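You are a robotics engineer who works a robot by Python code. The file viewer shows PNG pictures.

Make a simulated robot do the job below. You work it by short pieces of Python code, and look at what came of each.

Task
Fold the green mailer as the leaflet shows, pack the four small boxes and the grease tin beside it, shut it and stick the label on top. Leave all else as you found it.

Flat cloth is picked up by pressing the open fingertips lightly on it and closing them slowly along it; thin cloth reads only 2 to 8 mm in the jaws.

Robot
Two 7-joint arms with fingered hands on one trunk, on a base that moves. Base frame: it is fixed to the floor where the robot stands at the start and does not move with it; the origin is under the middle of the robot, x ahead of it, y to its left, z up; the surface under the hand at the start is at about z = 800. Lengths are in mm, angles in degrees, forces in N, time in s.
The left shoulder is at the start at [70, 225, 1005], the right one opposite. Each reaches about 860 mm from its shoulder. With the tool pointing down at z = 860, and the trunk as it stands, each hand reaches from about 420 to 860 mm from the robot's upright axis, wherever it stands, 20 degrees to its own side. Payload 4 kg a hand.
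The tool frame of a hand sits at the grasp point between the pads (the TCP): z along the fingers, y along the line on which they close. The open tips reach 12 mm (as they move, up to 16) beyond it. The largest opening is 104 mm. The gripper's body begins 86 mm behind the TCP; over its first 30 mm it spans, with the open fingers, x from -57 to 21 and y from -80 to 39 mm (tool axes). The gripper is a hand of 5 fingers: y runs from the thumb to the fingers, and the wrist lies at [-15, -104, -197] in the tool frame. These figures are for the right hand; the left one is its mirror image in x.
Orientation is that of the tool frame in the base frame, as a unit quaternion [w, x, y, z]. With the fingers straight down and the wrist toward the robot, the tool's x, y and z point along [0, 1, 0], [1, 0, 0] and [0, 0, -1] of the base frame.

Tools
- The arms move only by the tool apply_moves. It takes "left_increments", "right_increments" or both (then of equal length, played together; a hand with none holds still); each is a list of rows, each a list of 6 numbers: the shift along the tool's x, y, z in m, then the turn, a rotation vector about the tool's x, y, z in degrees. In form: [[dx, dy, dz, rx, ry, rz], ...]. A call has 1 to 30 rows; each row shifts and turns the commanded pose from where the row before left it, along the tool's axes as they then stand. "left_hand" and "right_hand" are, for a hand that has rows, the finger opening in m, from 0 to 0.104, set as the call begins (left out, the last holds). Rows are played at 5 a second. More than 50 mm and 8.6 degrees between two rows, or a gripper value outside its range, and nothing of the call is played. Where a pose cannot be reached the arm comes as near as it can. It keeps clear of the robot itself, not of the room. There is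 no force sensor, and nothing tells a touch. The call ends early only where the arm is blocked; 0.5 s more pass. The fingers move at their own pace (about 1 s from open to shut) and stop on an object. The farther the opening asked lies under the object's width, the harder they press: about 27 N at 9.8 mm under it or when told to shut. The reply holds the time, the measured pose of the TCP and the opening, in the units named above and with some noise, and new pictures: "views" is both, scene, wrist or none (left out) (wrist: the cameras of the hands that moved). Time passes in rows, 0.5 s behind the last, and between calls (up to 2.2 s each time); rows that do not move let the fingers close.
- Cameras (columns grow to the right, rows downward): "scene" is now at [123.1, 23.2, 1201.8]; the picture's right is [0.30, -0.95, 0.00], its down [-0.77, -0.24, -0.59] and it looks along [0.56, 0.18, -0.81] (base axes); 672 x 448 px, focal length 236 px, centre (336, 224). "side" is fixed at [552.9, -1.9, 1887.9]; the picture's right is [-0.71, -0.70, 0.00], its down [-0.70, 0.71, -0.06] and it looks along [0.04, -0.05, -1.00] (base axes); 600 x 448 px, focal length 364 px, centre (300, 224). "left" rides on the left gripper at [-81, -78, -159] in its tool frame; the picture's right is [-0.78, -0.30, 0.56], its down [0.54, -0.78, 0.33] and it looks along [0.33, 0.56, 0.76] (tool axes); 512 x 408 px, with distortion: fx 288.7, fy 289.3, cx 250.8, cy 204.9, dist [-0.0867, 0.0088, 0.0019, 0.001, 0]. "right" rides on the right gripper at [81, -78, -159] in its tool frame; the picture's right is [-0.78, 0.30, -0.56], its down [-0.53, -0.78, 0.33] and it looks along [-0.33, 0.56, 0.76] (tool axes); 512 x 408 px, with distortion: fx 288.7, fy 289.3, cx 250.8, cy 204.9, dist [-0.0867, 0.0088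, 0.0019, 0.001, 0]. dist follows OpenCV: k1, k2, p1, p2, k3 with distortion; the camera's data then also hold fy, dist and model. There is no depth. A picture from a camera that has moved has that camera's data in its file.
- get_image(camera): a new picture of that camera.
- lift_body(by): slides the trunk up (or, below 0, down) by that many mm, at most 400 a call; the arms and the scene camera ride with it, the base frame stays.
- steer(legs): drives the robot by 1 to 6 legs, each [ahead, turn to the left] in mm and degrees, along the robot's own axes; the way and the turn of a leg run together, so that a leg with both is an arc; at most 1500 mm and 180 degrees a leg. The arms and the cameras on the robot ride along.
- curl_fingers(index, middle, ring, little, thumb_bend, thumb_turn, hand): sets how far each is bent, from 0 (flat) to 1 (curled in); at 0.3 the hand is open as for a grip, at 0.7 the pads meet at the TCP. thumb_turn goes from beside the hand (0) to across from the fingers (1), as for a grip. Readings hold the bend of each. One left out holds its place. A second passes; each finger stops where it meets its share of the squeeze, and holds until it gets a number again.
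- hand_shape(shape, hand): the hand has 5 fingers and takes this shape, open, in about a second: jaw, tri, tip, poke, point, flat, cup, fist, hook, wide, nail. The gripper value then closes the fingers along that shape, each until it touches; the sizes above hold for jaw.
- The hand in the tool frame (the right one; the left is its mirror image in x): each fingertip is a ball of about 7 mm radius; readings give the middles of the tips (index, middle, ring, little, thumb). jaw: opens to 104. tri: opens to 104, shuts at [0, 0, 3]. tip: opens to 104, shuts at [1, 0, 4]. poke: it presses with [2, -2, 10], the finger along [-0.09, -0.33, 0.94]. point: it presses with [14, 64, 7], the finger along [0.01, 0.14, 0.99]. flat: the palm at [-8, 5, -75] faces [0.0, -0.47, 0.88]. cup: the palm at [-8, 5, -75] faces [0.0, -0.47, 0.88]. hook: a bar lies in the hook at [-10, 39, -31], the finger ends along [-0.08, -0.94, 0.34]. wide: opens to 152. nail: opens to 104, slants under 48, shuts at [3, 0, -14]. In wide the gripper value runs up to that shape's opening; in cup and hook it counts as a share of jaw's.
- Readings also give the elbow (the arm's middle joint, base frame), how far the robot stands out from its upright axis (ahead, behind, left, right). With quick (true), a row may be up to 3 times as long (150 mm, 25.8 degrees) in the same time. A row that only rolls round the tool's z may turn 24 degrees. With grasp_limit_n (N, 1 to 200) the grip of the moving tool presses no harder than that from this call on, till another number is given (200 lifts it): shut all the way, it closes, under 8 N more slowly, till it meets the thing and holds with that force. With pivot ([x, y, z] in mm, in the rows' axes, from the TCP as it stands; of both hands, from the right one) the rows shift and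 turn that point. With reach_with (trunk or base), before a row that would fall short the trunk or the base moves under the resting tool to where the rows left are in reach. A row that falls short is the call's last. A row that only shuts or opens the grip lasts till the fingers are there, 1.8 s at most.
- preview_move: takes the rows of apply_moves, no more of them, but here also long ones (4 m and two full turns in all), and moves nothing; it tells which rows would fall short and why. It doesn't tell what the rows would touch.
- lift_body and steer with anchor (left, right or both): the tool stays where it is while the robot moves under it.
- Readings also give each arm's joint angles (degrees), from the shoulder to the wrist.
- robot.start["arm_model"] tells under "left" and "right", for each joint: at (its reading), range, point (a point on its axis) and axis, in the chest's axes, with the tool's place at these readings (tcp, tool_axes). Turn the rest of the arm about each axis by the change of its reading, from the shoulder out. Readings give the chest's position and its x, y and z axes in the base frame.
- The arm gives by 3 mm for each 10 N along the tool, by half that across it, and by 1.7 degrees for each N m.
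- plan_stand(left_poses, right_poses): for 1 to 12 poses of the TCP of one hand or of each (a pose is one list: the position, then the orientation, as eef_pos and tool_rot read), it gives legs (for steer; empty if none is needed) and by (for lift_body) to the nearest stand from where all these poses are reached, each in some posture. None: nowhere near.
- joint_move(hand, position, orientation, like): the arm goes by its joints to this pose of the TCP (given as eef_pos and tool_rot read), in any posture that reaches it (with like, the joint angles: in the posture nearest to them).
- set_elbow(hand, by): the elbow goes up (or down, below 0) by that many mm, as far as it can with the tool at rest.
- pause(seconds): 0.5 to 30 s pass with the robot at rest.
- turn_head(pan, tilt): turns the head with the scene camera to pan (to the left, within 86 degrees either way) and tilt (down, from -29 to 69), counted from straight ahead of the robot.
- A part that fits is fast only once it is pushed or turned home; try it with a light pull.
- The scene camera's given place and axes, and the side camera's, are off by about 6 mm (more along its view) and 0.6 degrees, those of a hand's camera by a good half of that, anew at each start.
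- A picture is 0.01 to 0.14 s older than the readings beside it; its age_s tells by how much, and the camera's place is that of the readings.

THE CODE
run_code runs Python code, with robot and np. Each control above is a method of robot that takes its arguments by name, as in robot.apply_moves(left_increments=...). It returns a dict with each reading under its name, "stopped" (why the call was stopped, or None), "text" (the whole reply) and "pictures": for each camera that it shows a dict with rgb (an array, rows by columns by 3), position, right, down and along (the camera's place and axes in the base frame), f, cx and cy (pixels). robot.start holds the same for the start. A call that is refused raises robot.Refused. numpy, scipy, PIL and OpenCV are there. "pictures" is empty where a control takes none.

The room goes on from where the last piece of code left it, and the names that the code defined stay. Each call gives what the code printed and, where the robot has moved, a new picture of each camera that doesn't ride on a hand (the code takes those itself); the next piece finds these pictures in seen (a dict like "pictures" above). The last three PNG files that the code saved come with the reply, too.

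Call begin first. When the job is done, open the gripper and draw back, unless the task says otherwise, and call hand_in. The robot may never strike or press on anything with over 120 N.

Request:
begin()

```text
The code runs in /workdir/runs/start0.
time_s: 0.0
left_eef_pos: [510.3, 351.4, 947.5]
left_tool_rot: [0.001, 0.706, 0.708, 0.0]
left_finger_gap: 103.6
left_shape: jaw
left_bend: [0.3, 0.3, 0.3, 0.3, 0.3, 0.97]
left_fingertips: [[-5.8, 58.6, 3.2], [10.5, 59.2, 4.1], [28.7, 60.5, 0.0], [42.8, 57.2, -18.1], [-0.3, -58.5, 1.8]]
left_joint angles: [54.5, 50.6, -10.6, 112.5, 57.4, -112.3, 25.9]
left_elbow: [254.0, 477.0, 895.8]
right_eef_pos: [604.3, -88.6, 991.3]
right_tool_rot: [0.0, 0.707, 0.707, -0.001]
right_finger_gap: 103.5
right_shape: jaw
right_bend: [0.3, 0.3, 0.3, 0.3, 0.3, 0.97]
right_fingertips: [[6.3, 57.8, 2.6], [-10.3, 58.6, 4.2], [-27.6, 58.2, 0.6], [-43.0, 57.1, -18.8], [0.3, -59.2, 1.3]]
right_joint angles: [87.0, 20.0, -51.4, 89.6, 50.5, -107.6, 50.1]
right_elbow: [383.6, -324.2, 999.8]
trunk travel left (down, up): [-500.0, 440.0]
robot x, y, heading: [-0.7, 1.4, 0.1]
stands out: [680.0, 270.0, 557.0, 402.0]
chest position: [-0.2, 1.1, 1004.8]
chest axes: [[1.0, 0.0, -0.0002], [0.0, 1.0, -0.0001], [0.0002, 0.0001, 1.0]]
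head pan, tilt: [17.5, 54.2]
at 0 s; pictures: scene, side
```

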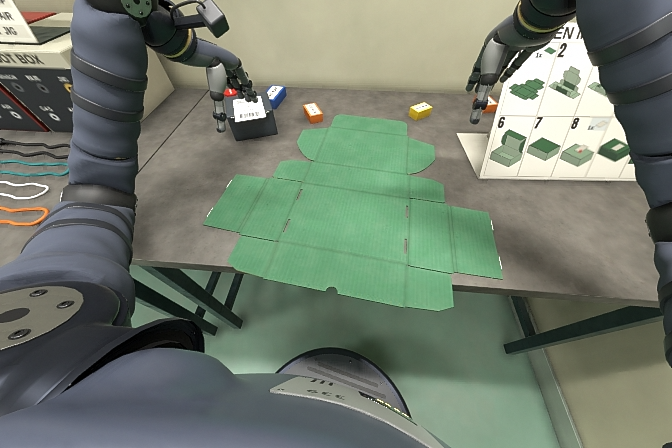

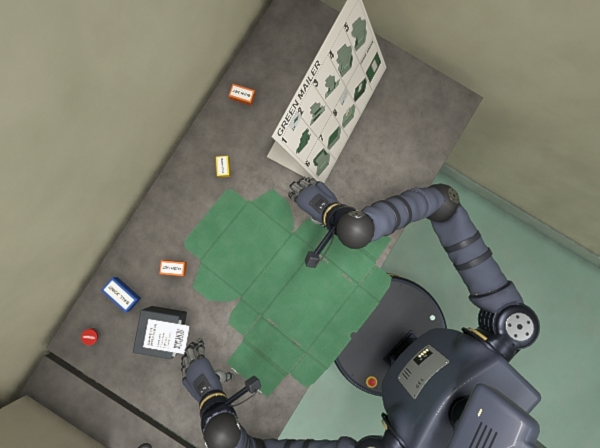

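```python
import numpy as np, cv2, json, os
from PIL import Image
print(robot.start.keys())
print(robot.start['arm_model'])
for k,v in robot.start['pictures'].items():
    print(k, {kk:(vv if kk!='rgb' else vv.shape) for kk,vv in v.items()})
def save(img,name,scale=1,crop=None):
    a=img
    if crop is not None:
        x0,y0,x1,y1=crop; a=a[y0:y1,x0:x1]
    if scale!=1: a=cv2.resize(a,None,fx=scale,fy=scale,interpolation=cv2.INTER_CUBIC)
    Image.fromarray(a).save(name)
r=robot.get_image(camera='right'); print(r['text']); save(r['pictures']['right']['rgb'],'r.png',2)
r=robot.get_image(camera='left'); save(r['pictures']['left']['rgb'],'l.png',2)
save(robot.start['pictures']['side']['rgb'],'s.png',2)
print([m for m in dir(robot) if not m.startswith('_')])
```

```text
dict_keys(['stopped', 'text', 'time_s', 'left_eef_pos', 'left_tool_rot', 'left_finger_gap', 'left_shape', 'left_bend', 'left_fingertips', 'left_joint angles', 'left_elbow', 'right_eef_pos', 'right_tool_rot', 'right_finger_gap', 'right_shape', 'right_bend', 'right_fingertips', 'right_joint angles', 'right_elbow', 'trunk travel left (down, up)', 'robot x, y, heading', 'stands out', 'chest position', 'chest axes', 'head pan, tilt', 'pictures', 'arm_model'])
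{'left': {'at': [54.51, 50.58, -10.58, 112.47, 57.37, -112.32, 25.88], 'range': [[-66.0, 170.0], [-23.0, 147.0], [-147.0, 147.0], [2.0, 144.0], [-164.0, 164.0], [-115.0, 115.0], [-172.0, 172.0]], 'point': [[69.8, 154.9, 0.1], [69.8, 224.9, 0.1], [121.0, 301.4, -36.4], [254.2, 477.5, -107.1], [312.3, 450.9, -28.7], [404.3, 365.9, 140.9], [437.4, 365.9, 97.0]], 'axis': [[0.0, -1.0, -0.0001], [0.5805, -0.0001, 0.8143], [-0.5171, -0.7725, 0.3685], [0.5117, -0.6242, -0.5904], [-0.4364, 0.4031, -0.8044], [-0.3474, -0.9002, -0.2627], [-0.602, -0.0007, 0.7985]], 'slides': [False, False, False, False, False, False, False], 'tcp': [508.8, 351.0, -56.3], 'tool_axes': [[-0.0012, 1.0, -0.0001], [1.0, 0.0012, 0.0002], [0.0002, -0.0001, -1.0]]}, 'right': {'at': [86.97, 20.05, -51.37, 89.59, 50.52, -107.59, 50.1], 'range': [[-66.0, 170.0], [-23.0, 147.0], [-147.0, 147.0], [2.0, 144.0], [-164.0, 164.0], [-115.0, 115.0], [-172.0, 172.0]], 'point': [[69.8, -155.1, 0.1], [69.8, -225.1, 0.1], [162.7, -259.1, -4.8], [385.4, -323.6, -4.1], [434.6, -258.0, 55.3], [499.3, -103.8, 183.7], [532.4, -103.9, 139.7]], 'axis': [[0.0, -1.0, -0.0001], [-0.0526, 0.0001, -0.9986], [0.9381, -0.3428, -0.0494], [-0.1727, -0.5866, 0.7913], [0.307, 0.7313, 0.6091], [0.6125, -0.6417, 0.4616], [0.6015, -0.0004, -0.7988]], 'slides': [False, False, False, False, False, False, False], 'tcp': [603.7, -88.9, -13.6], 'tool_axes': [[0.0005, 1.0, -0.0002], [1.0, -0.0005, -0.0003], [-0.0003, -0.0002, -1.0]]}}
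scene {'position': array([ 123.1,   23.2, 1201.8]), 'right': array([ 3.003e-01, -9.538e-01,  1.000e-04]), 'down': array([-0.7734, -0.2435, -0.5852]), 'along': array([ 0.5582,  0.1757, -0.8109]), 'f': 235.6, 'cx': 336.0, 'cy': 224.0, 'age_s': 0.026, 'rgb': (448, 672, 3)}
right {'position': array([ 525.9,   -8.2, 1149.4]), 'right': array([ 0.2963, -0.7753,  0.5578]), 'down': array([-0.7771, -0.5352, -0.3312]), 'along': array([ 0.5553, -0.3354, -0.761 ]), 'f': 288.7, 'cx': 250.8, 'cy': 204.9, 'fy': 289.3, 'dist': array([-0.0867,  0.0088,  0.0019,  0.001 ,  0.    ]), 'model': 'radial', 'age_s': 0.04, 'rgb': (408, 512, 3)}
left {'position': array([ 431.2,  271.2, 1107. ]), 'right': array([-0.2957, -0.7767, -0.5562]), 'down': array([-0.7778,  0.5338, -0.3317]), 'along': array([ 0.5545,  0.3346, -0.762 ]), 'f': 288.7, 'cx': 250.8, 'cy': 204.9, 'fy': 289.3, 'dist': array([-0.0867,  0.0088,  0.0019,  0.001 ,  0.    ]), 'model': 'radial', 'age_s': 0.029, 'rgb': (408, 512, 3)}
side {'position': array([ 552.9,   -1.9, 1887.9]), 'right': array([-0.7144, -0.6998,  0.    ]), 'down': array([-0.6983,  0.7129, -0.0643]), 'along': array([ 0.045 , -0.0459, -0.9979]), 'f': 363.5, 'cx': 300.0, 'cy': 224.0, 'age_s': 0.034, 'rgb': (448, 600, 3)}
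taken
['Refused', 'start']
at 0 s; pictures: r.png, l.png, s.png
```

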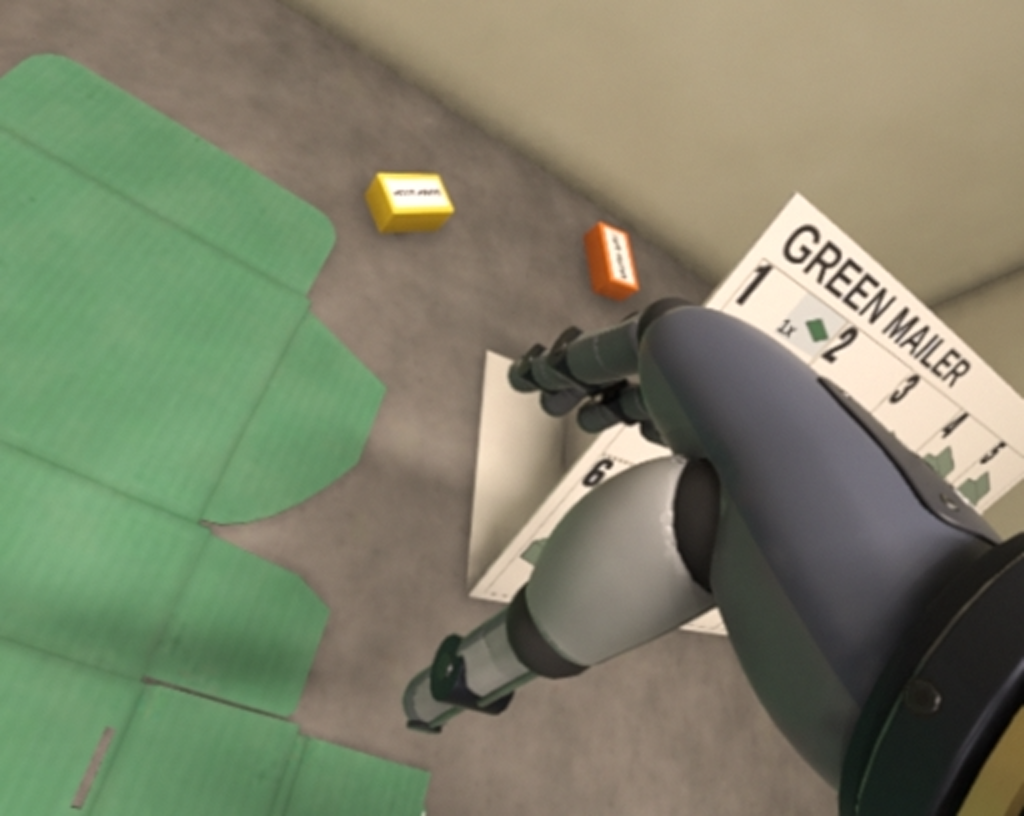

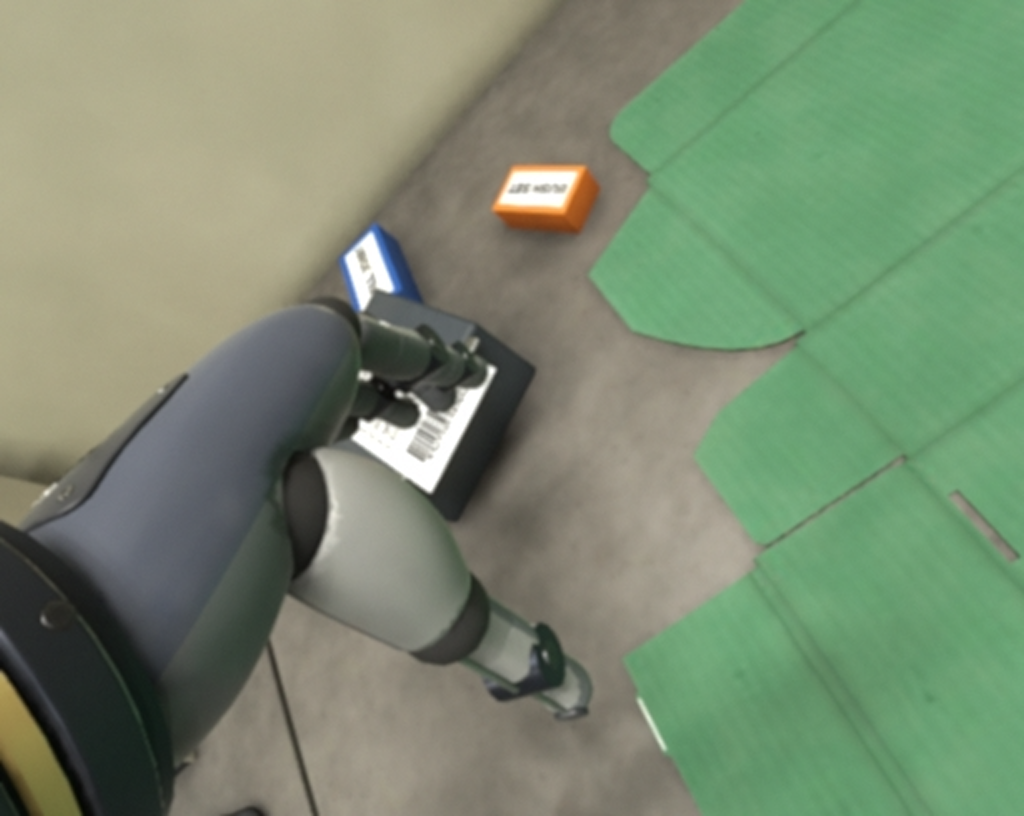

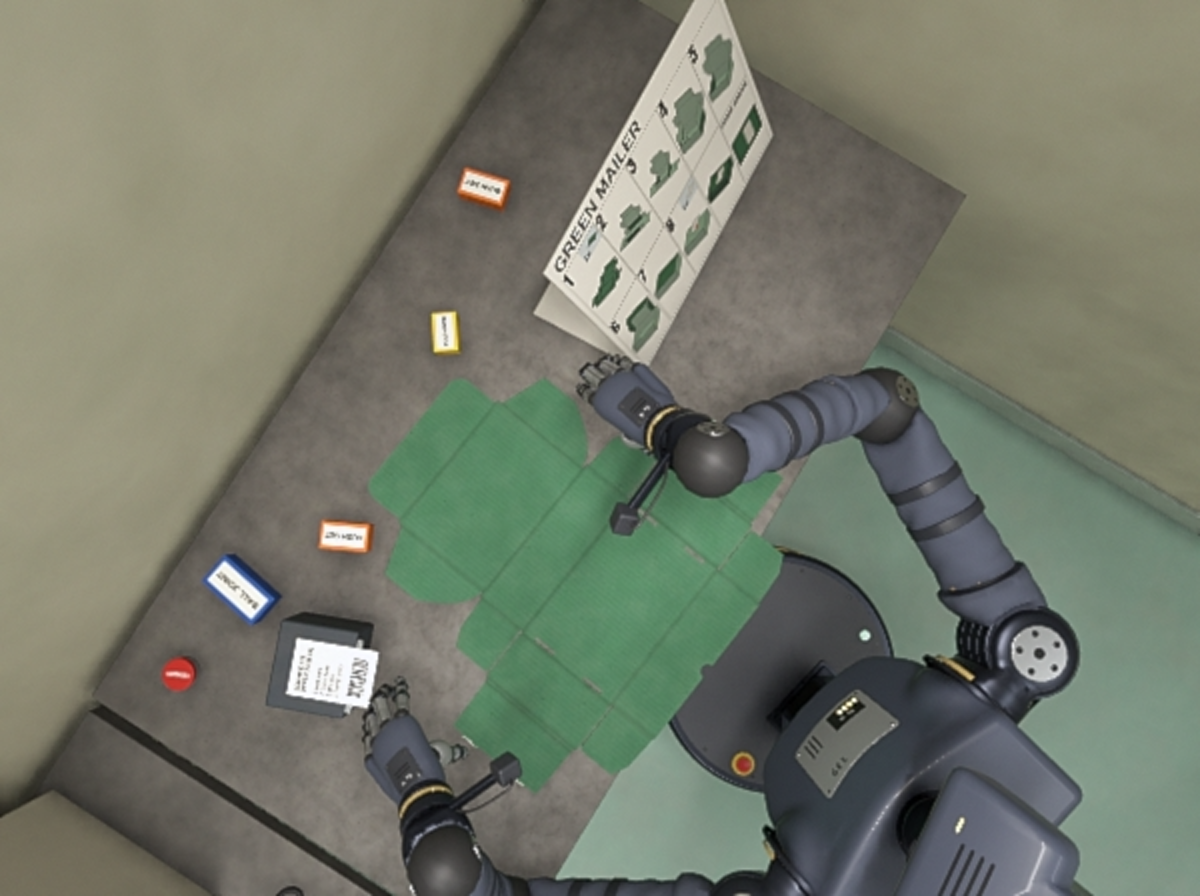

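```python
from scipy.spatial.transform import Rotation as Rot, Slerp
import time
S={'last':robot.start}
def q2R(q): return Rot.from_quat([q[1],q[2],q[3],q[0]]).as_matrix()
def R2q(R):
    q=Rot.from_matrix(R).as_quat(); return [float(q[3]),float(q[0]),float(q[1]),float(q[2])]
def upd(r):
    if 'left_eef_pos' in r: S['last']=r
    if r.get('stopped'): print('STOPPED:',r['stopped'])
    return r
def pose(h):
    r=S['last']; return np.array(r[h+'_eef_pos'],float), q2R(r[h+'_tool_rot'])
def ray(cam,u,v):
    fx=cam['f']; fy=cam.get('fy',fx)
    x=(u-cam['cx'])/fx; y=(v-cam['cy'])/fy
    if 'dist' in cam:
        K=np.array([[fx,0,cam['cx']],[0,fy,cam['cy']],[0,0,1.]])
        x,y=cv2.undistortPoints(np.array([[[u,v]]],float),K,np.array(cam['dist'],float)).ravel()
    d=x*np.array(cam['right'])+y*np.array(cam['down'])+np.array(cam['along'])
    return np.array(cam['position'],float), d/np.linalg.norm(d)
def hit(cam,u,v,z=800):
    o,d=ray(cam,u,v); return o+d*(z-o[2])/d[2]
def proj(cam,P):
    P=np.atleast_2d(np.array(P,float))-np.array(cam['position'])
    X=P@np.array(cam['right']);Y=P@np.array(cam['down']);Z=P@np.array(cam['along'])
    x=X/Z;y=Y/Z
    if 'dist' in cam:
        k1,k2,p1,p2,k3=cam['dist']; r2=x*x+y*y; s=1+k1*r2+k2*r2*r2+k3*r2**3
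        x,y=x*s+2*p1*x*y+p2*(r2+2*x*x), y*s+p1*(r2+2*y*y)+2*p2*x*y
    return np.stack([cam['f']*x+cam['cx'],cam.get('fy',cam['f'])*y+cam['cy']],-1)
def tri(obs):
    A=np.zeros((3,3));b=np.zeros(3)
    for cam,u,v in obs:
        o,d=ray(cam,u,v);M=np.eye(3)-np.outer(d,d);A+=M;b+=M@o
    P=np.linalg.solve(A,b)
    return P,[round(float(np.linalg.norm(np.cross(P-ray(c,u,v)[0],ray(c,u,v)[1]))),1) for c,u,v in obs]
def snap(c):
    return robot.get_image(camera=c)['pictures'][c]
np.set_printoptions(precision=1,suppress=True,linewidth=160)
r=upd(robot.turn_head(pan=-35,tilt=35)); print(r['text'])
save(r['pictures']['scene']['rgb'],'a.png',2)
```

```text
time_s: 1.6
left_eef_pos: [510.3, 351.3, 947.5]
left_tool_rot: [0.001, 0.706, 0.708, 0.0]
left_finger_gap: 103.6
left_shape: jaw
left_bend: [0.3, 0.3, 0.3, 0.3, 0.3, 0.97]
left_fingertips: [[-5.8, 58.6, 3.2], [10.5, 59.2, 4.1], [28.7, 60.5, 0.0], [42.8, 57.2, -18.1], [-0.3, -58.5, 1.8]]
left_joint angles: [54.5, 50.6, -10.6, 112.5, 57.4, -112.3, 25.9]
left_elbow: [254.0, 477.0, 895.8]
right_eef_pos: [604.3, -88.6, 991.3]
right_tool_rot: [0.0, 0.707, 0.707, -0.001]
right_finger_gap: 103.5
right_shape: jaw
right_bend: [0.3, 0.3, 0.3, 0.3, 0.3, 0.97]
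right_fingertips: [[6.3, 57.8, 2.6], [-10.3, 58.6, 4.2], [-27.6, 58.2, 0.6], [-43.0, 57.1, -18.8], [0.3, -59.2, 1.3]]
right_joint angles: [87.0, 20.1, -51.4, 89.6, 50.5, -107.6, 50.1]
right_elbow: [383.6, -324.2, 999.8]
trunk travel left (down, up): [-500.0, 440.0]
robot x, y, heading: [-0.7, 1.4, 0.1]
stands out: [680.0, 270.0, 557.0, 402.0]
chest position: [-0.2, 1.1, 1004.8]
chest axes: [[1.0, 0.0, -0.0002], [0.0, 1.0, -0.0001], [0.0002, 0.0001, 1.0]]
head pan, tilt: [-35.0, 35.0]
at 2 s; pictures: scene, side, a.png
```

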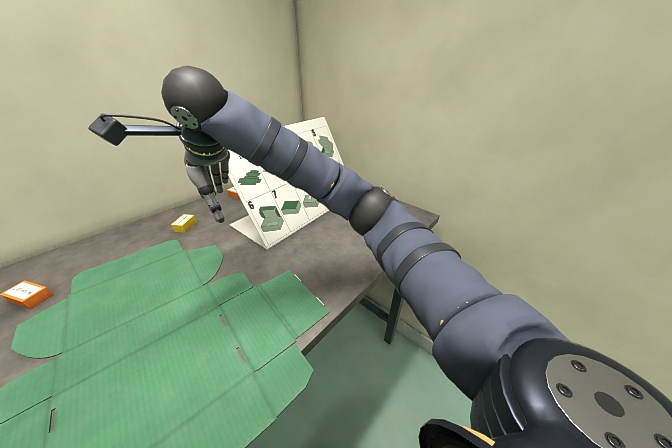

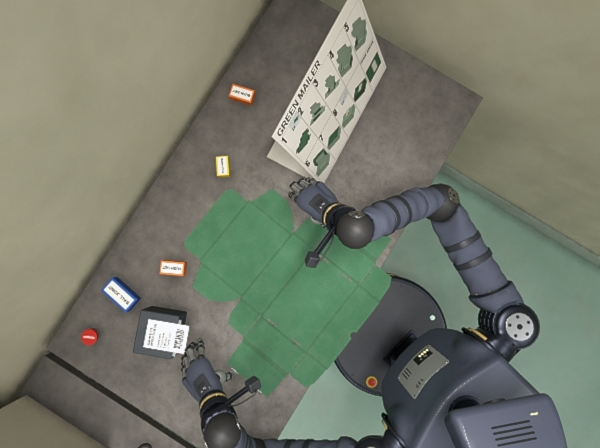

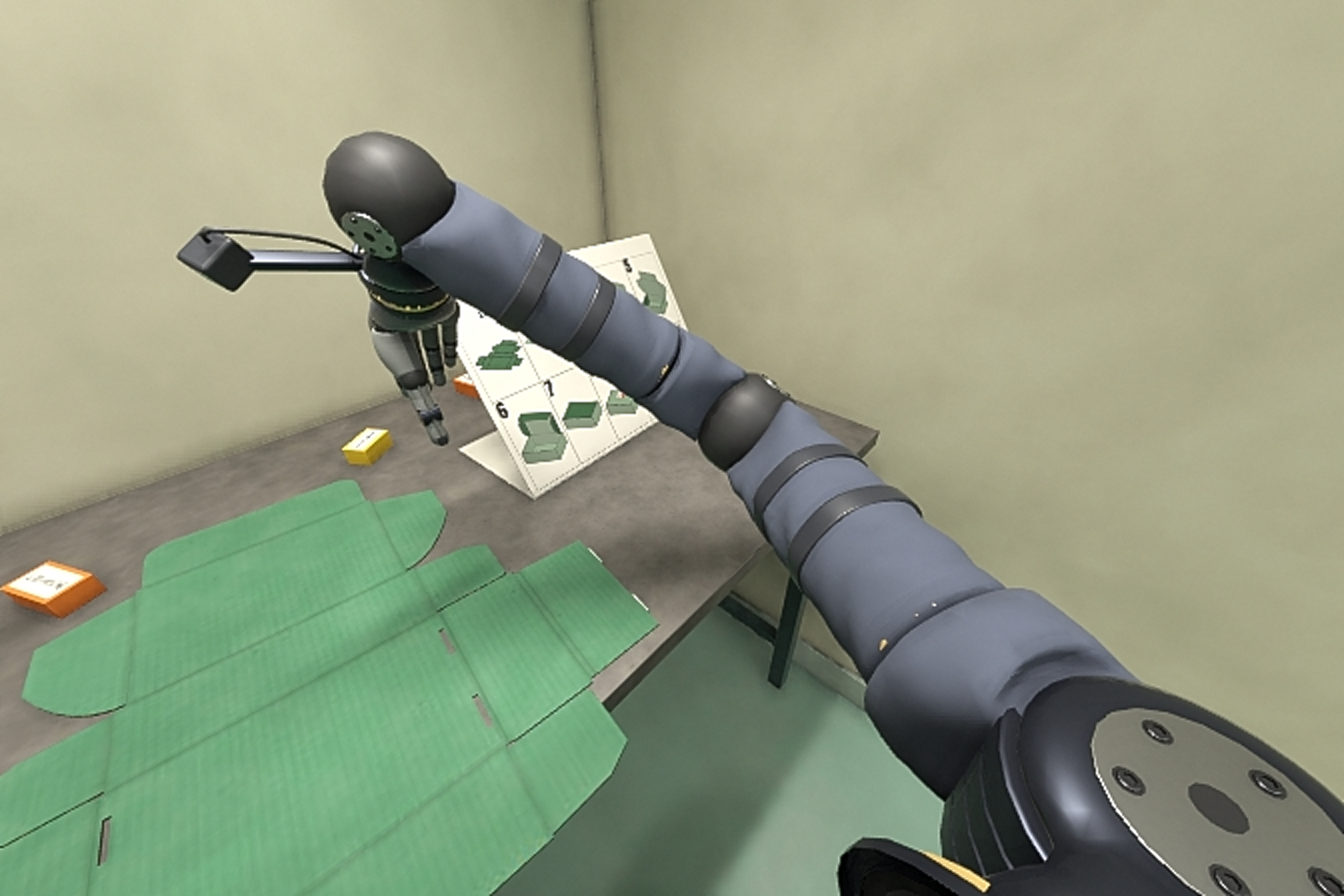

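```python
side0=robot.start['pictures']['side']; sc0=robot.start['pictures']['scene']
def H2(cam,u,v,z=800): return hit(cam,u/2,v/2,z)
for n,(u,v) in dict(tableFR=(965,193),tableF1=(565,870),tableBL=(95,703),tableB=(545,2),leafFL=(645,365),leafFR=(773,133),leafBL=(535,313),
   lidTL=(370,485),lidTR=(462,380)).items(): print(n,H2(side0,u,v))
for n,(u,v) in dict(orange1=(483,188),yellow=(445,332),orange2=(345,536),blue=(241,589),tin=(179,674)).items(): print(n,H2(side0,u,v,825))
print('leaf TL',tri([(side0,545/2,273/2),(robot.start['pictures']['right'],797/2,194/2)]))
print('leaf FL',tri([(sc0,479,178),(robot.start['pictures']['right'],469/2,596/2)]))
for n,(u,v) in dict(a=(204,225),b=(236,175),c=(490,211),d=(503,279),e=(133,260),f=(660,301)).items(): print(n,hit(sc0,u,v))
save(sc0['rgb'],'a.png',3,(190,90,520,320))
```

```text
tableFR [ 476.2 -723.9  800. ]
tableF1 [210.4 420.1 800. ]
tableBL [868.8 734.  800. ]
tableB [1151.6 -490.3  800. ]
leafFL [ 641.3 -189.3  800. ]
leafFR [ 752.  -586.6  800. ]
leafBL [ 816.1 -129.6  800. ]
lidTL [808.8 228.2 800. ]
lidTR [822.6  20.3 800. ]
orange1 [ 999.6 -207.1  825. ]
yellow [885.2 -13.1 825. ]
orange2 [776.  300.2 825. ]
blue [828.9 458.8 825. ]
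tin [805.2 604.8 825. ]
leaf TL (array([ 775.9, -140.2, 1066.5]), [0.8, 0.8])
leaf FL (array([ 635.8, -184. ,  802.5]), [2.9, 2.9])
a [314.1 373.4 800. ]
b [468.  391.2 800. ]
c [ 534.5 -200.9  800. ]
d [ 373.5 -213.1  800. ]
e [204.  451.7 800. ]
f [ 411.2 -464.2  800. ]
at 2 s; pictures: a.png
```

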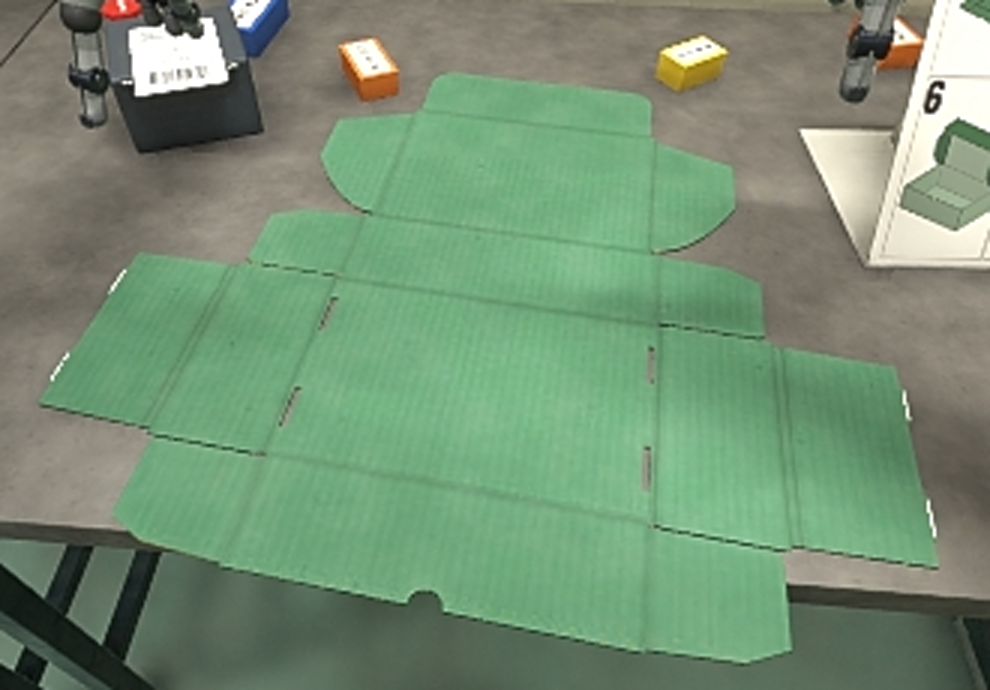

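```python
lib=r'''
CMD={}
def sync(h=None):
    for k in (['left','right'] if h is None else [h]):
        CMD[k]=pose(k)
def rows_for(p0,R0,wps):
    rows=[]
    for p,R in wps:
        d=R0.T@(np.array(p)-p0)/1000.
        rv=Rot.from_matrix(R0.T@R).as_rotvec(degrees=True)
        rows.append([float(x) for x in (*d,*rv)]); p0,R0=np.array(p,float),R
    return rows
def nsteps(a,b,step,ang):
    return max(1,int(np.ceil(max(np.linalg.norm(np.array(b[0])-a[0])/step, np.degrees(Rot.from_matrix(a[1].T@b[1]).magnitude())/ang)-1e-6)))
def interp(a,b,n):
    rv=Rot.from_matrix(a[1].T@b[1]).as_rotvec()
    return [(np.array(a[0])+(np.array(b[0],float)-a[0])*i/n, a[1]@Rot.from_rotvec(rv*i/n).as_matrix()) for i in range(1,n+1)]
def dense(L=None,R=None,step=40,ang=8,start=None):
    T={k:v for k,v in (('left',L),('right',R)) if v is not None}
    T={k:([v] if isinstance(v,tuple) else list(v)) for k,v in T.items()}
    m=max(len(v) for v in T.values())
    cur={k:(CMD[k] if start is None else start[k]) for k in T}; out={k:[] for k in T}
    for i in range(m):
        tg={k:T[k][min(i,len(T[k])-1)] for k in T}
        tg={k:(np.array(v[0],float),cur[k][1] if v[1] is None else v[1]) for k,v in tg.items()}
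        n=max(nsteps(cur[k],tg[k],step,ang) for k in T)
        for k in T: out[k]+=interp(cur[k],tg[k],n); cur[k]=tg[k]
    return out
def err(h):
    p,R=pose(h); return p-CMD[h][0], round(float(np.degrees(Rot.from_matrix(CMD[h][1].T@R).magnitude())),1)
def rep(hs=('left','right')):
    r=S['last']
    for h in hs:
        e=err(h); print(h,'pos',np.array(r[h+'_eef_pos']),'err',e[0],e[1],'gap',r[h+'_finger_gap'],'q',np.array(r[h+'_joint angles']).round().astype(int),'elb',np.array(r[h+'_elbow']).round())
def go(L=None,R=None,step=40,ang=8,lg=None,rg=None,quiet=False,**kw):
    D=dense(L,R,step,ang); n=len(next(iter(D.values())))
    r=None
    for i in range(0,n,30):
        a=dict(kw)
        for k in D: a[k+'_increments']=rows_for(*CMD[k],D[k][i:i+30])
        if lg is not None and i==0: a['left_hand']=lg/1000.
        if rg is not None and i==0: a['right_hand']=rg/1000.
        r=upd(robot.apply_moves(**a))
        for k in D: CMD[k]=D[k][min(i+30,n)-1]
        if r.get('stopped'):
            rep(list(D)); print([l for l in r['text'].split('\n') if ':' not in l[:32] ][:6])
            for k in D: sync(k)
            return False
    if not quiet: rep(list(D))
    return True
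def prev(L=None,R=None,step=150,ang=30):
    D=dense(L,R,step,ang); a={k+'_increments':rows_for(*CMD[k],D[k][:30]) for k in D}
    r=robot.preview_move(**a); print(r['text']); return r
def unit(v): v=np.array(v,float); return v/np.linalg.norm(v)
def Rzy(z,y):
    z=unit(z); y=np.array(y,float); y=unit(y-z*(y@z)); return np.stack([np.cross(y,z),y,z],1)
def rot(ax,deg): return Rot.from_rotvec(unit(ax)*np.radians(deg)).as_matrix()
RD=Rzy([0,0,-1],[1,0,0])
AM=robot.start['arm_model']
def fk(h,q,full=False):
    m=AM[h]; R=np.eye(3); t=np.zeros(3); pts=[];axs=[]
    for i in range(7):
        p=np.array(m['point'][i]); a=unit(m['axis'][i]); pts.append(R@p+t); axs.append(R@a)
        Ri=rot(a,q[i]-m['at'][i]); t=R@(p-Ri@p)+t; R=R@Ri
    P=R@np.array(m['tcp'])+t; Rt=R@np.array(m['tool_axes']).T
    return (P,Rt,np.array(pts),np.array(axs)) if full else (P,Rt)
def chest():
    r=S['last']; return np.array(r['chest position'],float), np.array(r['chest axes'],float).T
'''
exec(lib); open('lib1.py','w').write(lib)
sync()
for h in ('left','right'):
    P,Rt,pts,axs=fk(h,np.zeros(7),True); print(h,P,Rt.round(2),pts,axs.round(2),sep='\n')
cr=robot.start['pictures']['right']; p,R=pose('right')
CAMT={}
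for h in ('left','right'):
    c=robot.start['pictures'][h]; p,R=pose(h)
    CAMT[h]=(R.T@(c['position']-p), R.T@np.stack([c['right'],c['down'],c['along']],1))
print(CAMT)
```

```text
left
[  34.6  209.9 -860.2]
[[ 0.   0.8 -0.6]
 [ 1.  -0.  -0. ]
 [-0.  -0.6 -0.8]]
[[  69.8  154.9    0.1]
 [  69.8  224.9    0.1]
 [  69.8  224.9  -98.9]
 [  89.9  224.9 -329.9]
 [  69.9  224.9 -429. ]
 [  69.9  224.9 -639.9]
 [  69.9  224.8 -694.9]]
[[ 0. -1. -0.]
 [ 1. -0.  0.]
 [-0. -0.  1.]
 [-0. -1. -0.]
 [-0. -0.  1.]
 [-0. -1.  0.]
 [ 0.  0.  1.]]
right
[  34.6 -209.9 -860.4]
[[-0.   0.8 -0.6]
 [ 1.   0.   0. ]
 [ 0.  -0.6 -0.8]]
[[  69.8 -155.1    0.1]
 [  69.8 -225.1    0.1]
 [  69.8 -225.1  -99. ]
 [  89.9 -225.  -329.9]
 [  69.9 -225.1 -429.2]
 [  69.9 -225.  -640. ]
 [  69.9 -225.  -695.1]]
[[ 0. -1. -0.]
 [-1.  0. -0.]
 [ 0.  0. -1.]
 [-0. -1. -0.]
 [ 0.  0. -1.]
 [ 0. -1. -0.]
 [ 0.  0. -1.]]
{'left': (array([ -80.1,  -79.1, -159.5]), array([[-0.8,  0.5,  0.3],
       [-0.3, -0.8,  0.6],
       [ 0.6,  0.3,  0.8]])), 'right': (array([  80.2,  -78.6, -158.1]), array([[-0.8, -0.5, -0.3],
       [ 0.3, -0.8,  0.6],
       [-0.6,  0.3,  0.8]]))}
at 2 s; pictures: none, as the robot has not moved
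```

```python
lib2=r'''
from scipy.optimize import least_squares
def ik(h,p,R,q0=None,ch=None,w=0.02,margin=3):
    cp,cR=chest() if ch is None else ch
    pl=cR.T@(np.array(p,float)-cp); Rl=cR.T@R
    rg=np.array(AM[h]['range']); lo=rg[:,0]+margin; hi=rg[:,1]-margin
    q0=np.clip(np.array(S['last'][h+'_joint angles'] if q0 is None else q0,float),lo+.01,hi-.01)
    def f(q):
        P,Rt=fk(h,q); return np.r_[P-pl,Rot.from_matrix(Rt@Rl.T).as_rotvec(degrees=True)*3,(q-q0)*w]
    def J(q):
        P,Rt,pts,axs=fk(h,q,True)
        return np.vstack([np.cross(axs,P-pts).T*np.pi/180,axs.T*3,np.eye(7)*w])
    s=least_squares(f,q0,J,bounds=(lo,hi),max_nfev=40)
    e=f(s.x); return s.x, float(np.linalg.norm(e[:3])), float(np.linalg.norm(e[3:6])/3)
def campose(h,c,along,down):
    z=unit(along); y=np.array(down,float); y=unit(y-z*(y@z)); Rc=np.stack([np.cross(y,z),y,z],1)
    R=Rc@CAMT[h][1].T; U,_,V=np.linalg.svd(R); R=U@V
    return (np.array(c,float)-R@CAMT[h][0],R)
def rectify(cam,o,u,v,w,h,s=2.0):
    xs,ys=np.meshgrid(np.arange(int(w*s))/s,np.arange(int(h*s))/s)
    P=np.array(o,float)+xs[...,None]*np.array(u)+ys[...,None]*np.array(v)
    uv=proj(cam,P.reshape(-1,3)).reshape(*xs.shape,2).astype(np.float32)
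    return cv2.remap(cam['rgb'],uv[...,0],uv[...,1],cv2.INTER_CUBIC)
'''
exec(lib2); open('lib2.py','w').write(lib2)
np.set_printoptions(precision=2,suppress=True,linewidth=160)
LO=np.array([638,-186,800.]); LU=unit([111,-398,0]); LV=unit([138,46,266]); LV=unit(LV-LU*(LV@LU)); LN=np.cross(LU,LV); print(LN)
for roll in (-40,-20,0,20,40):
  for uu in (200,330):
    c=LO+LU*uu+LV*130+LN*290
    al=-LN; dn=rot(al,roll)@(-LV)
    p,R=campose('right',c,al,dn); print(roll,uu,c,p,R[:,2],ik('right',p,R))
```

```text
[-0.85 -0.24  0.48]
-40 200 [ 506.6  -430.28 1053.1 ] [ 660.35 -408.31  936.98] [ 0.3   0.31 -0.9 ] (array([ 58.81,  44.57,  -6.43,  66.27,  80.05, -81.19, -35.21]), 0.008855610127616976, 0.0066581176030391645)
-40 330 [ 541.52 -555.5  1053.1 ] [ 695.27 -533.53  936.98] [ 0.3   0.31 -0.9 ] (array([ 92.8 ,  41.06,  -0.62,   7.2 ,  59.29, -81.59, -71.7 ]), 7.527669128927772, 3.25748543662557)
-20 200 [ 506.6  -430.28 1053.1 ] [ 655.04 -398.55  932.42] [ 0.3   0.51 -0.81] (array([ 50.46,  41.18,   4.28,  71.73,  78.01, -78.36, -18.1 ]), 0.008057976990511875, 0.006165645750347327)
-20 330 [ 541.52 -555.5  1053.1 ] [ 689.96 -523.77  932.42] [ 0.3   0.51 -0.81] (array([ 88.94,  41.87,   8.75,   7.67,  58.97, -80.97, -56.2 ]), 2.4697275695090313, 1.0680602576284872)
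0 200 [ 506.6  -430.28 1053.1 ] [ 651.29 -387.2   931.39] [ 0.34  0.67 -0.66] (array([ 43.12,  35.96,  13.62,  78.89,  73.52, -75.31,   0.37]), 0.00775134326220791, 0.005570234946135472)
0 330 [ 541.52 -555.5  1053.1 ] [ 686.21 -512.42  931.39] [ 0.34  0.67 -0.66] (array([ 68.98,  45.6 ,  -2.17,  32.06,  86.08, -75.87, -27.42]), 0.02315232700670139, 0.010749464759183211)
20 200 [ 506.6  -430.28 1053.1 ] [ 649.54 -375.61  934.  ] [ 0.42  0.78 -0.47] (array([ 37.52,  29.9 ,  20.05,  86.8 ,  67.  , -72.  ,  20.3 ]), 0.007488813896563343, 0.0048766720302550115)
20 330 [ 541.52 -555.5  1053.1 ] [ 684.46 -500.83  934.  ] [ 0.42  0.78 -0.47] (array([ 54.68,  42.86,  10.9 ,  49.28,  81.96, -70.6 ,  -1.95]), 0.009070712506888717, 0.006250545089455938)
40 200 [ 506.6  -430.28 1053.1 ] [ 650.01 -365.19  939.95] [ 0.52  0.81 -0.27] (array([ 33.94,  23.41,  23.75,  94.62,  57.93, -69.45,  41.69]), 0.007093002622085481, 0.004204224388199624)
40 330 [ 541.52 -555.5  1053.1 ] [ 684.93 -490.41  939.95] [ 0.52  0.81 -0.27] (array([ 45.95,  37.64,  19.97,  62.77,  73.66, -66.28,  23.24]), 0.006565682190679779, 0.004951307629144099)
at 2 s; pictures: none, as the robot has not moved
```

```python
c=LO+LU*190+LV*120+LN*300
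t=campose('right',c,-LN,-LV)
go(R=[(CMD['right'][0]+LN*50,None),t])
im1=snap('right'); save(im1['rgb'],'a.png',2)
save(rectify(im1,LO+LV*310-LU*10,LU,-LV,440,320,3),'b.png')
```

```text
right pos [ 635.8 -379.5  927.3] err [ 0.27  1.71 -0.1 ] 0.3 gap 103.5 q [ 42  65 -22  84 108 -44   2] elb [ 183. -519.  906.]
at 4 s; pictures: scene, side, a.png, b.png
```

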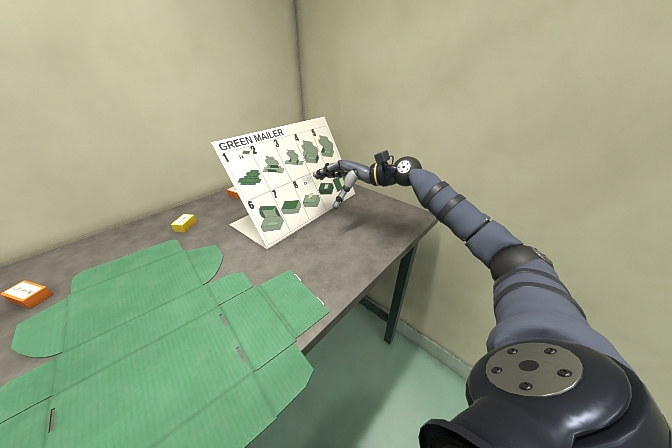

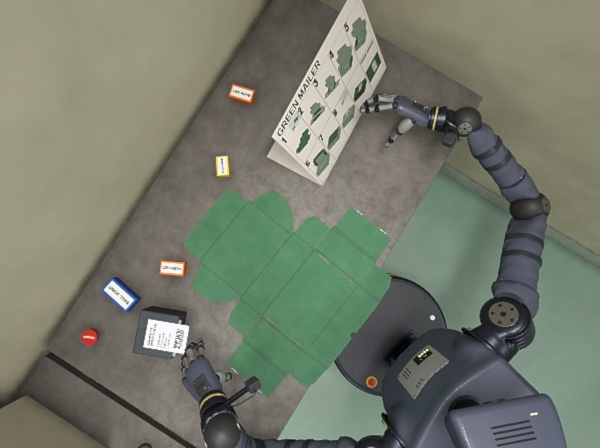

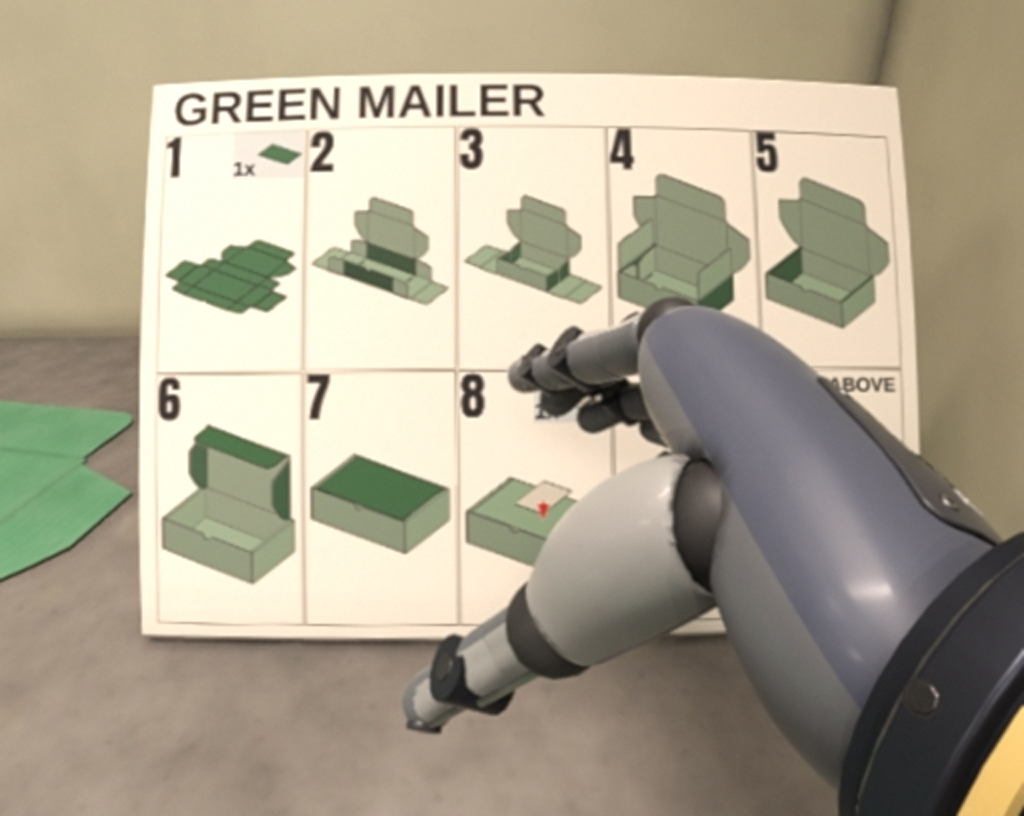

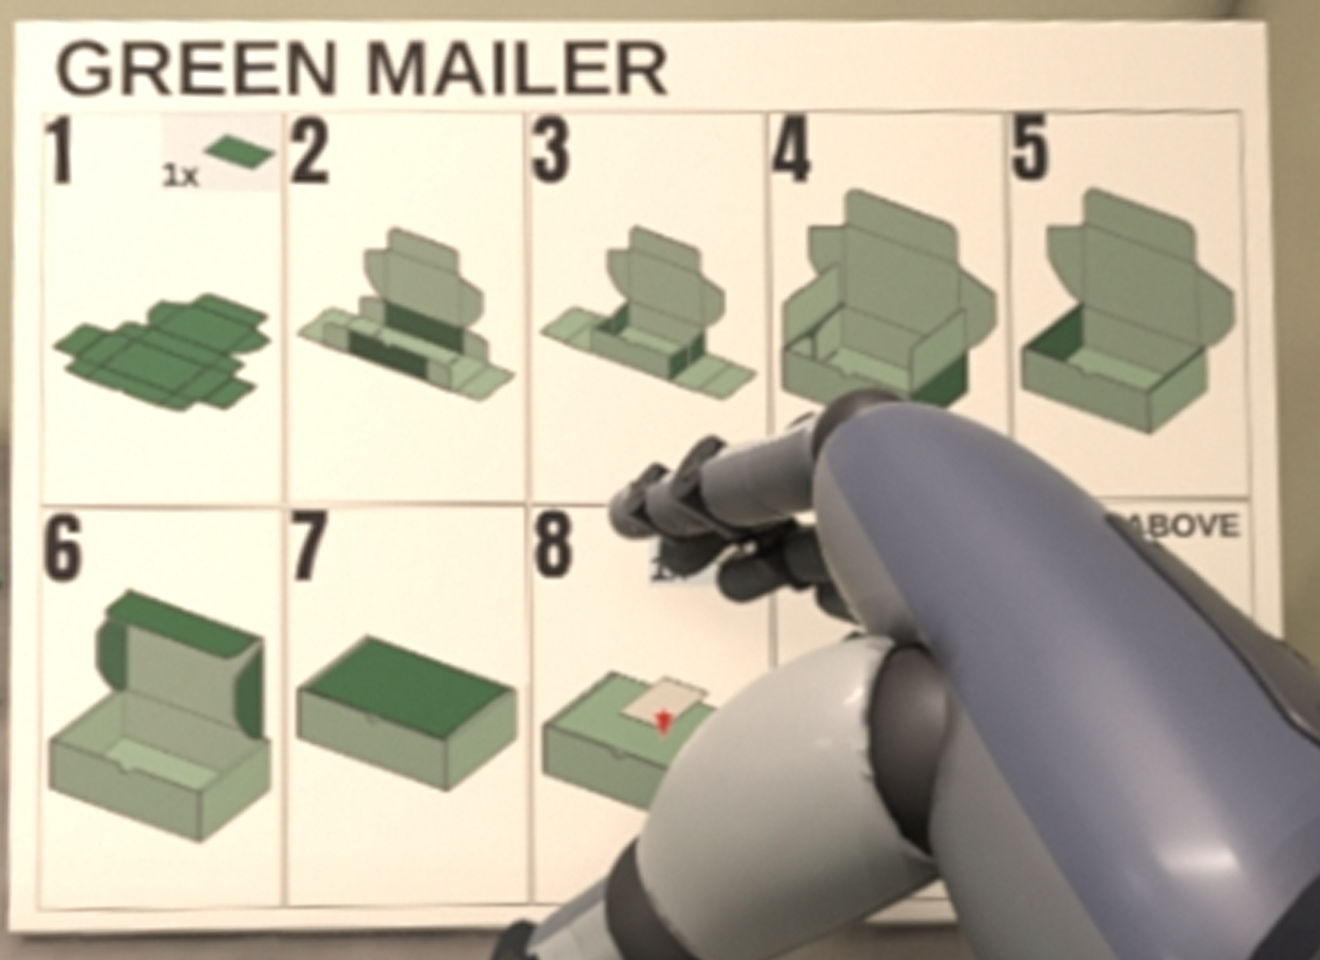

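```python
c=LO+LU*270+LV*110+LN*280
al=unit(-LN-LV*0.42+LU*0.1)
t=campose('right',c,al,-LV); print(t[0],(t[0]-LO)@LN, t[0]+t[1]@np.array([0,60,10]),t[0]+t[1]@np.array([0,-60,10]),t[0]+t[1]@np.array([-58,60,0]))
print(ik('right',*t))
```

```text
[ 616.75 -486.33  860.51] 117.77410880431373 [ 677.42 -487.59  856.26] [ 558.45 -474.07  848.22] [ 672.96 -541.11  832.17]
(array([ 53.43,  65.21, -30.39,  65.5 ,  98.3 , -65.73,   3.55]), 0.0057377000401174745, 0.003362214638489173)
at 4 s; pictures: none, as the robot has not moved
```

```python
t=(t[0]+np.array([0,0,25]),t[1])
go(R=t)
im2=snap('right'); save(im2['rgb'],'a.png',2)
save(rectify(im2,LO+LV*310+LU*150,LU,-LV,280,320,4),'b.png')
save(im1['rgb'],'c.png',5,(150,80,450,170))
```

```text
right pos [ 615.3 -484.9  884.3] err [-1.45  1.43 -1.21] 0.4 gap 103.5 q [ 56  65 -30  66  98 -68   5] elb [ 200. -521.  937.]
at 5 s; pictures: scene, side, a.png, b.png, c.png
```

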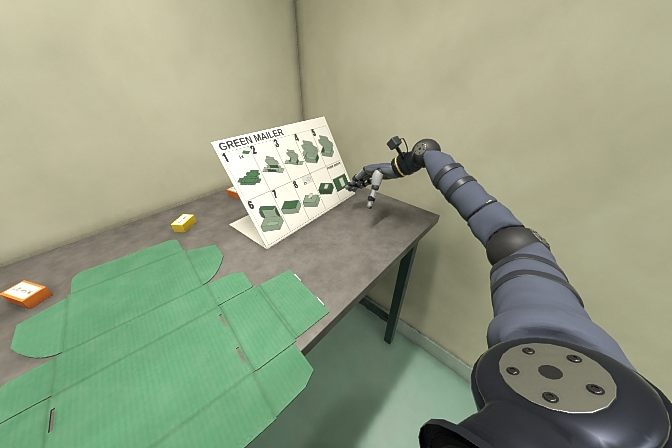

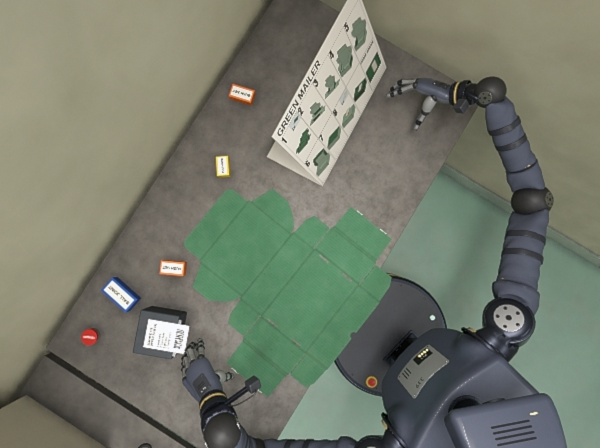

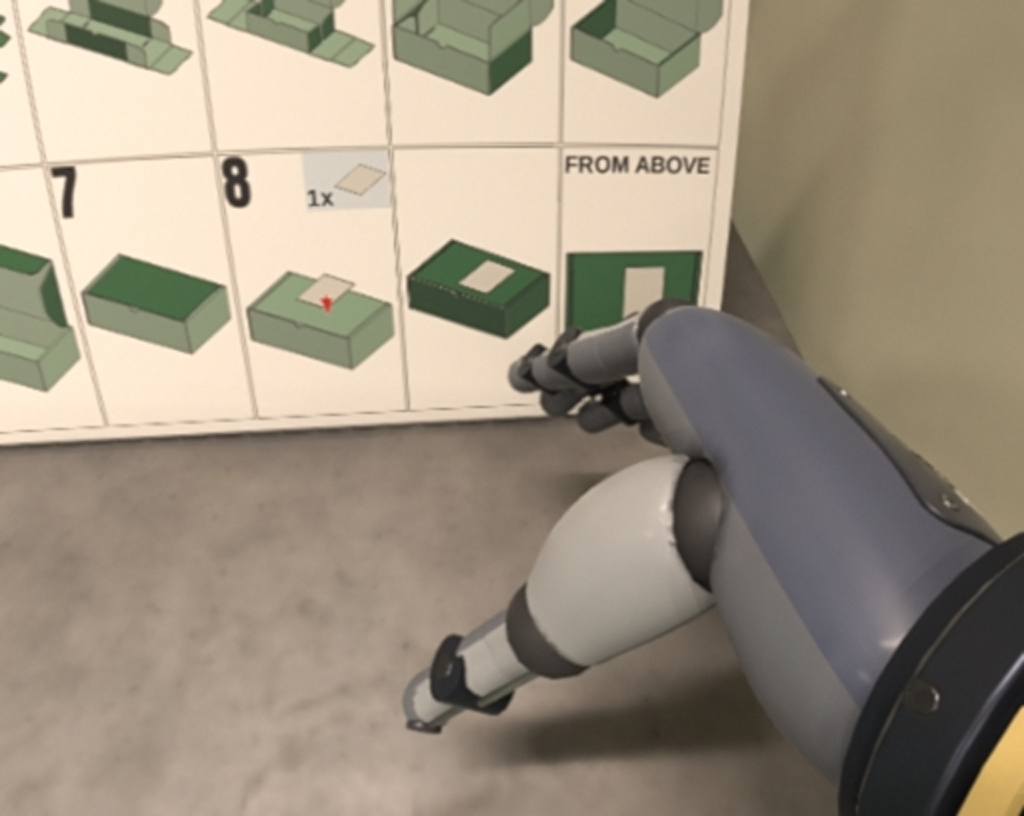

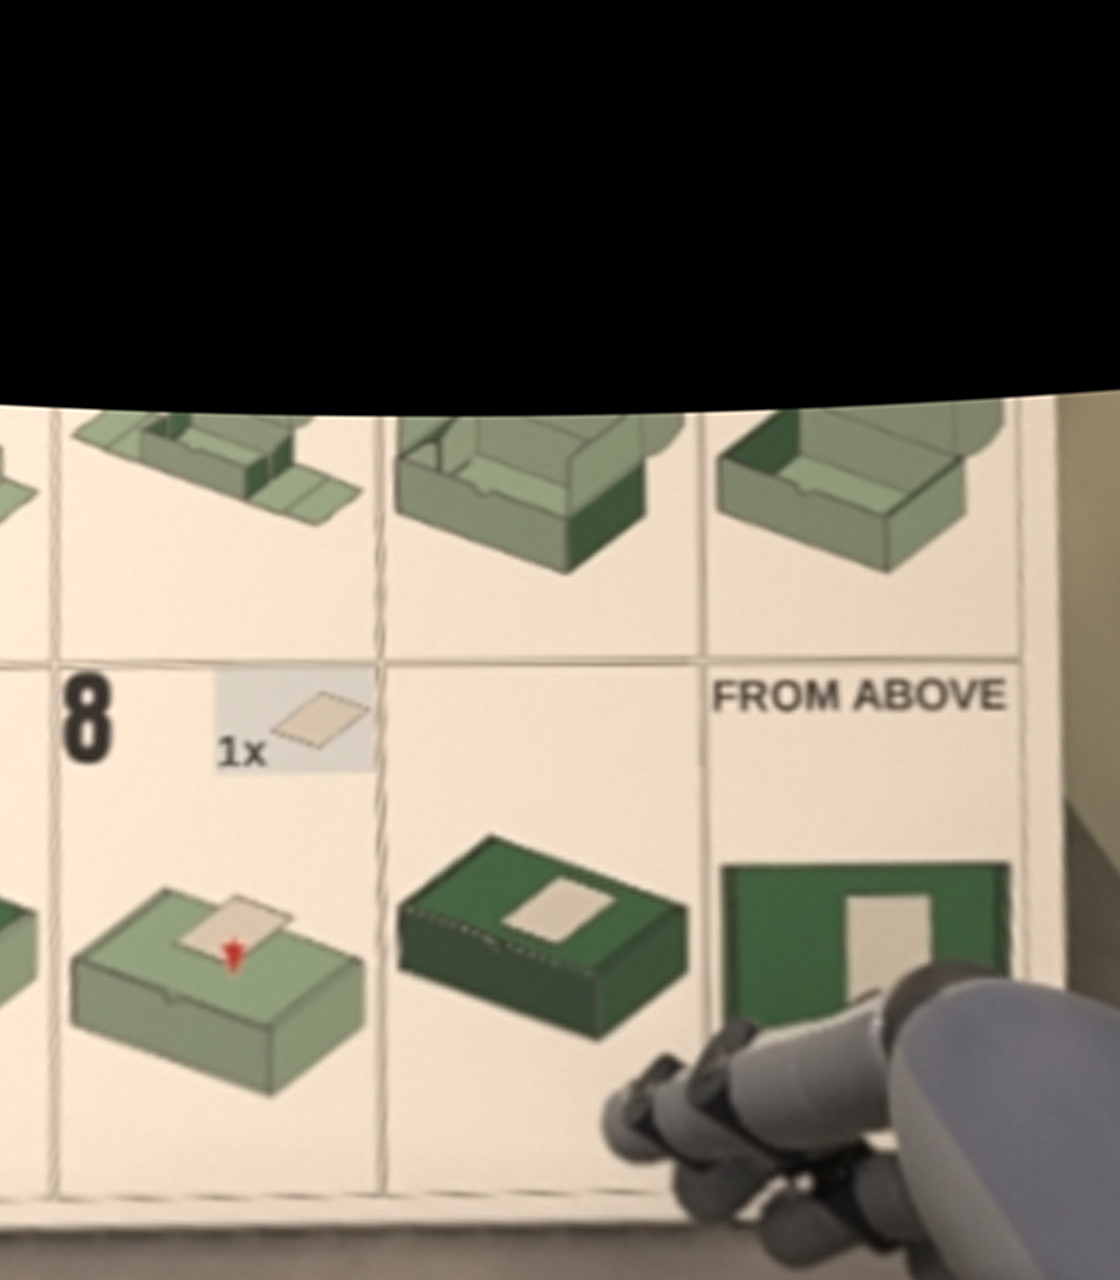

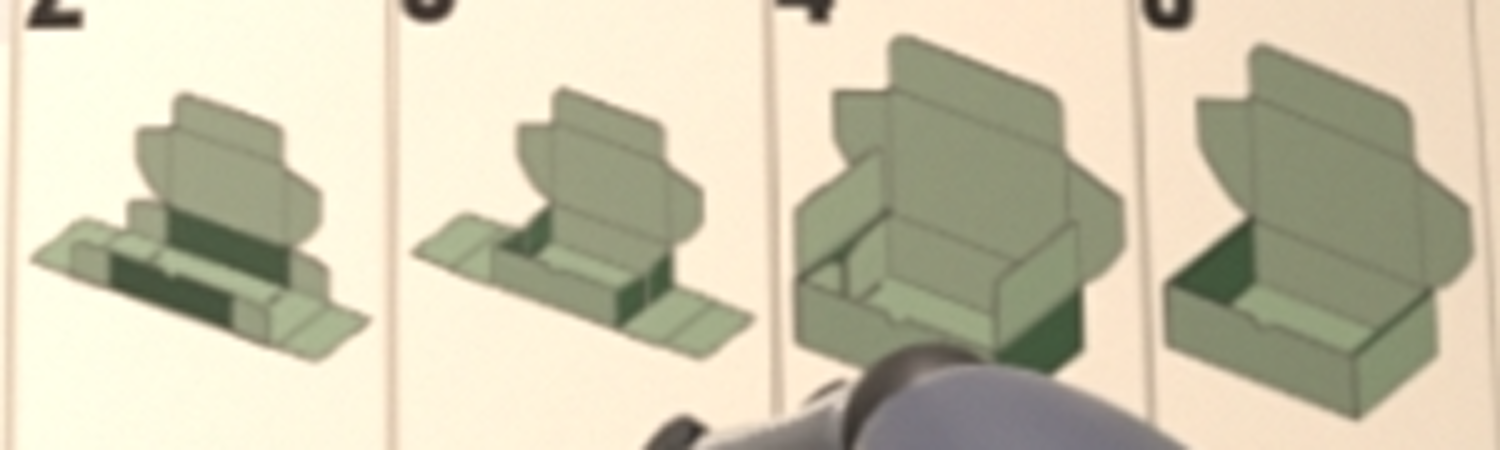

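```python
p,R=CMD['right']; c=p+R@CAMT['right'][0]
al=unit(-LN-LV*0.55+LU*0.45)
t=campose('right',c+np.array([0,0,10]),al,-LV); print(t[0],(t[0]-LO)@LN, t[0]+t[1]@np.array([0,60,10]),t[0]+t[1]@np.array([0,-60,10]),t[0]+t[1]@np.array([-58,60,0]))
q=ik('right',*t); print(q)
if q[1]<1 and (t[0]+t[1]@np.array([-58,60,0]))[2]>830:
    go(R=t)
    im3=snap('right')
    save(rectify(im3,LO+LV*160+LU*230,LU,-LV,200,170,6),'b.png')
```

```text
[ 607.84 -538.31  895.32] 154.2447582231403 [ 665.35 -557.65  891.03] [ 554.92 -511.66  881.56] [ 644.68 -610.5   875.44]
(array([ 56.15,  71.78, -32.58,  74.43,  81.24, -63.72,  24.1 ]), 0.0032122194429200835, 0.0027221907506385728)
right pos [ 607.5 -539.7  893.4] err [-0.34 -1.39 -1.92] 0.3 gap 103.5 q [ 56  72 -33  75  82 -63  24] elb [ 171. -537.  954.]
at 6 s; pictures: scene, side, b.png
```

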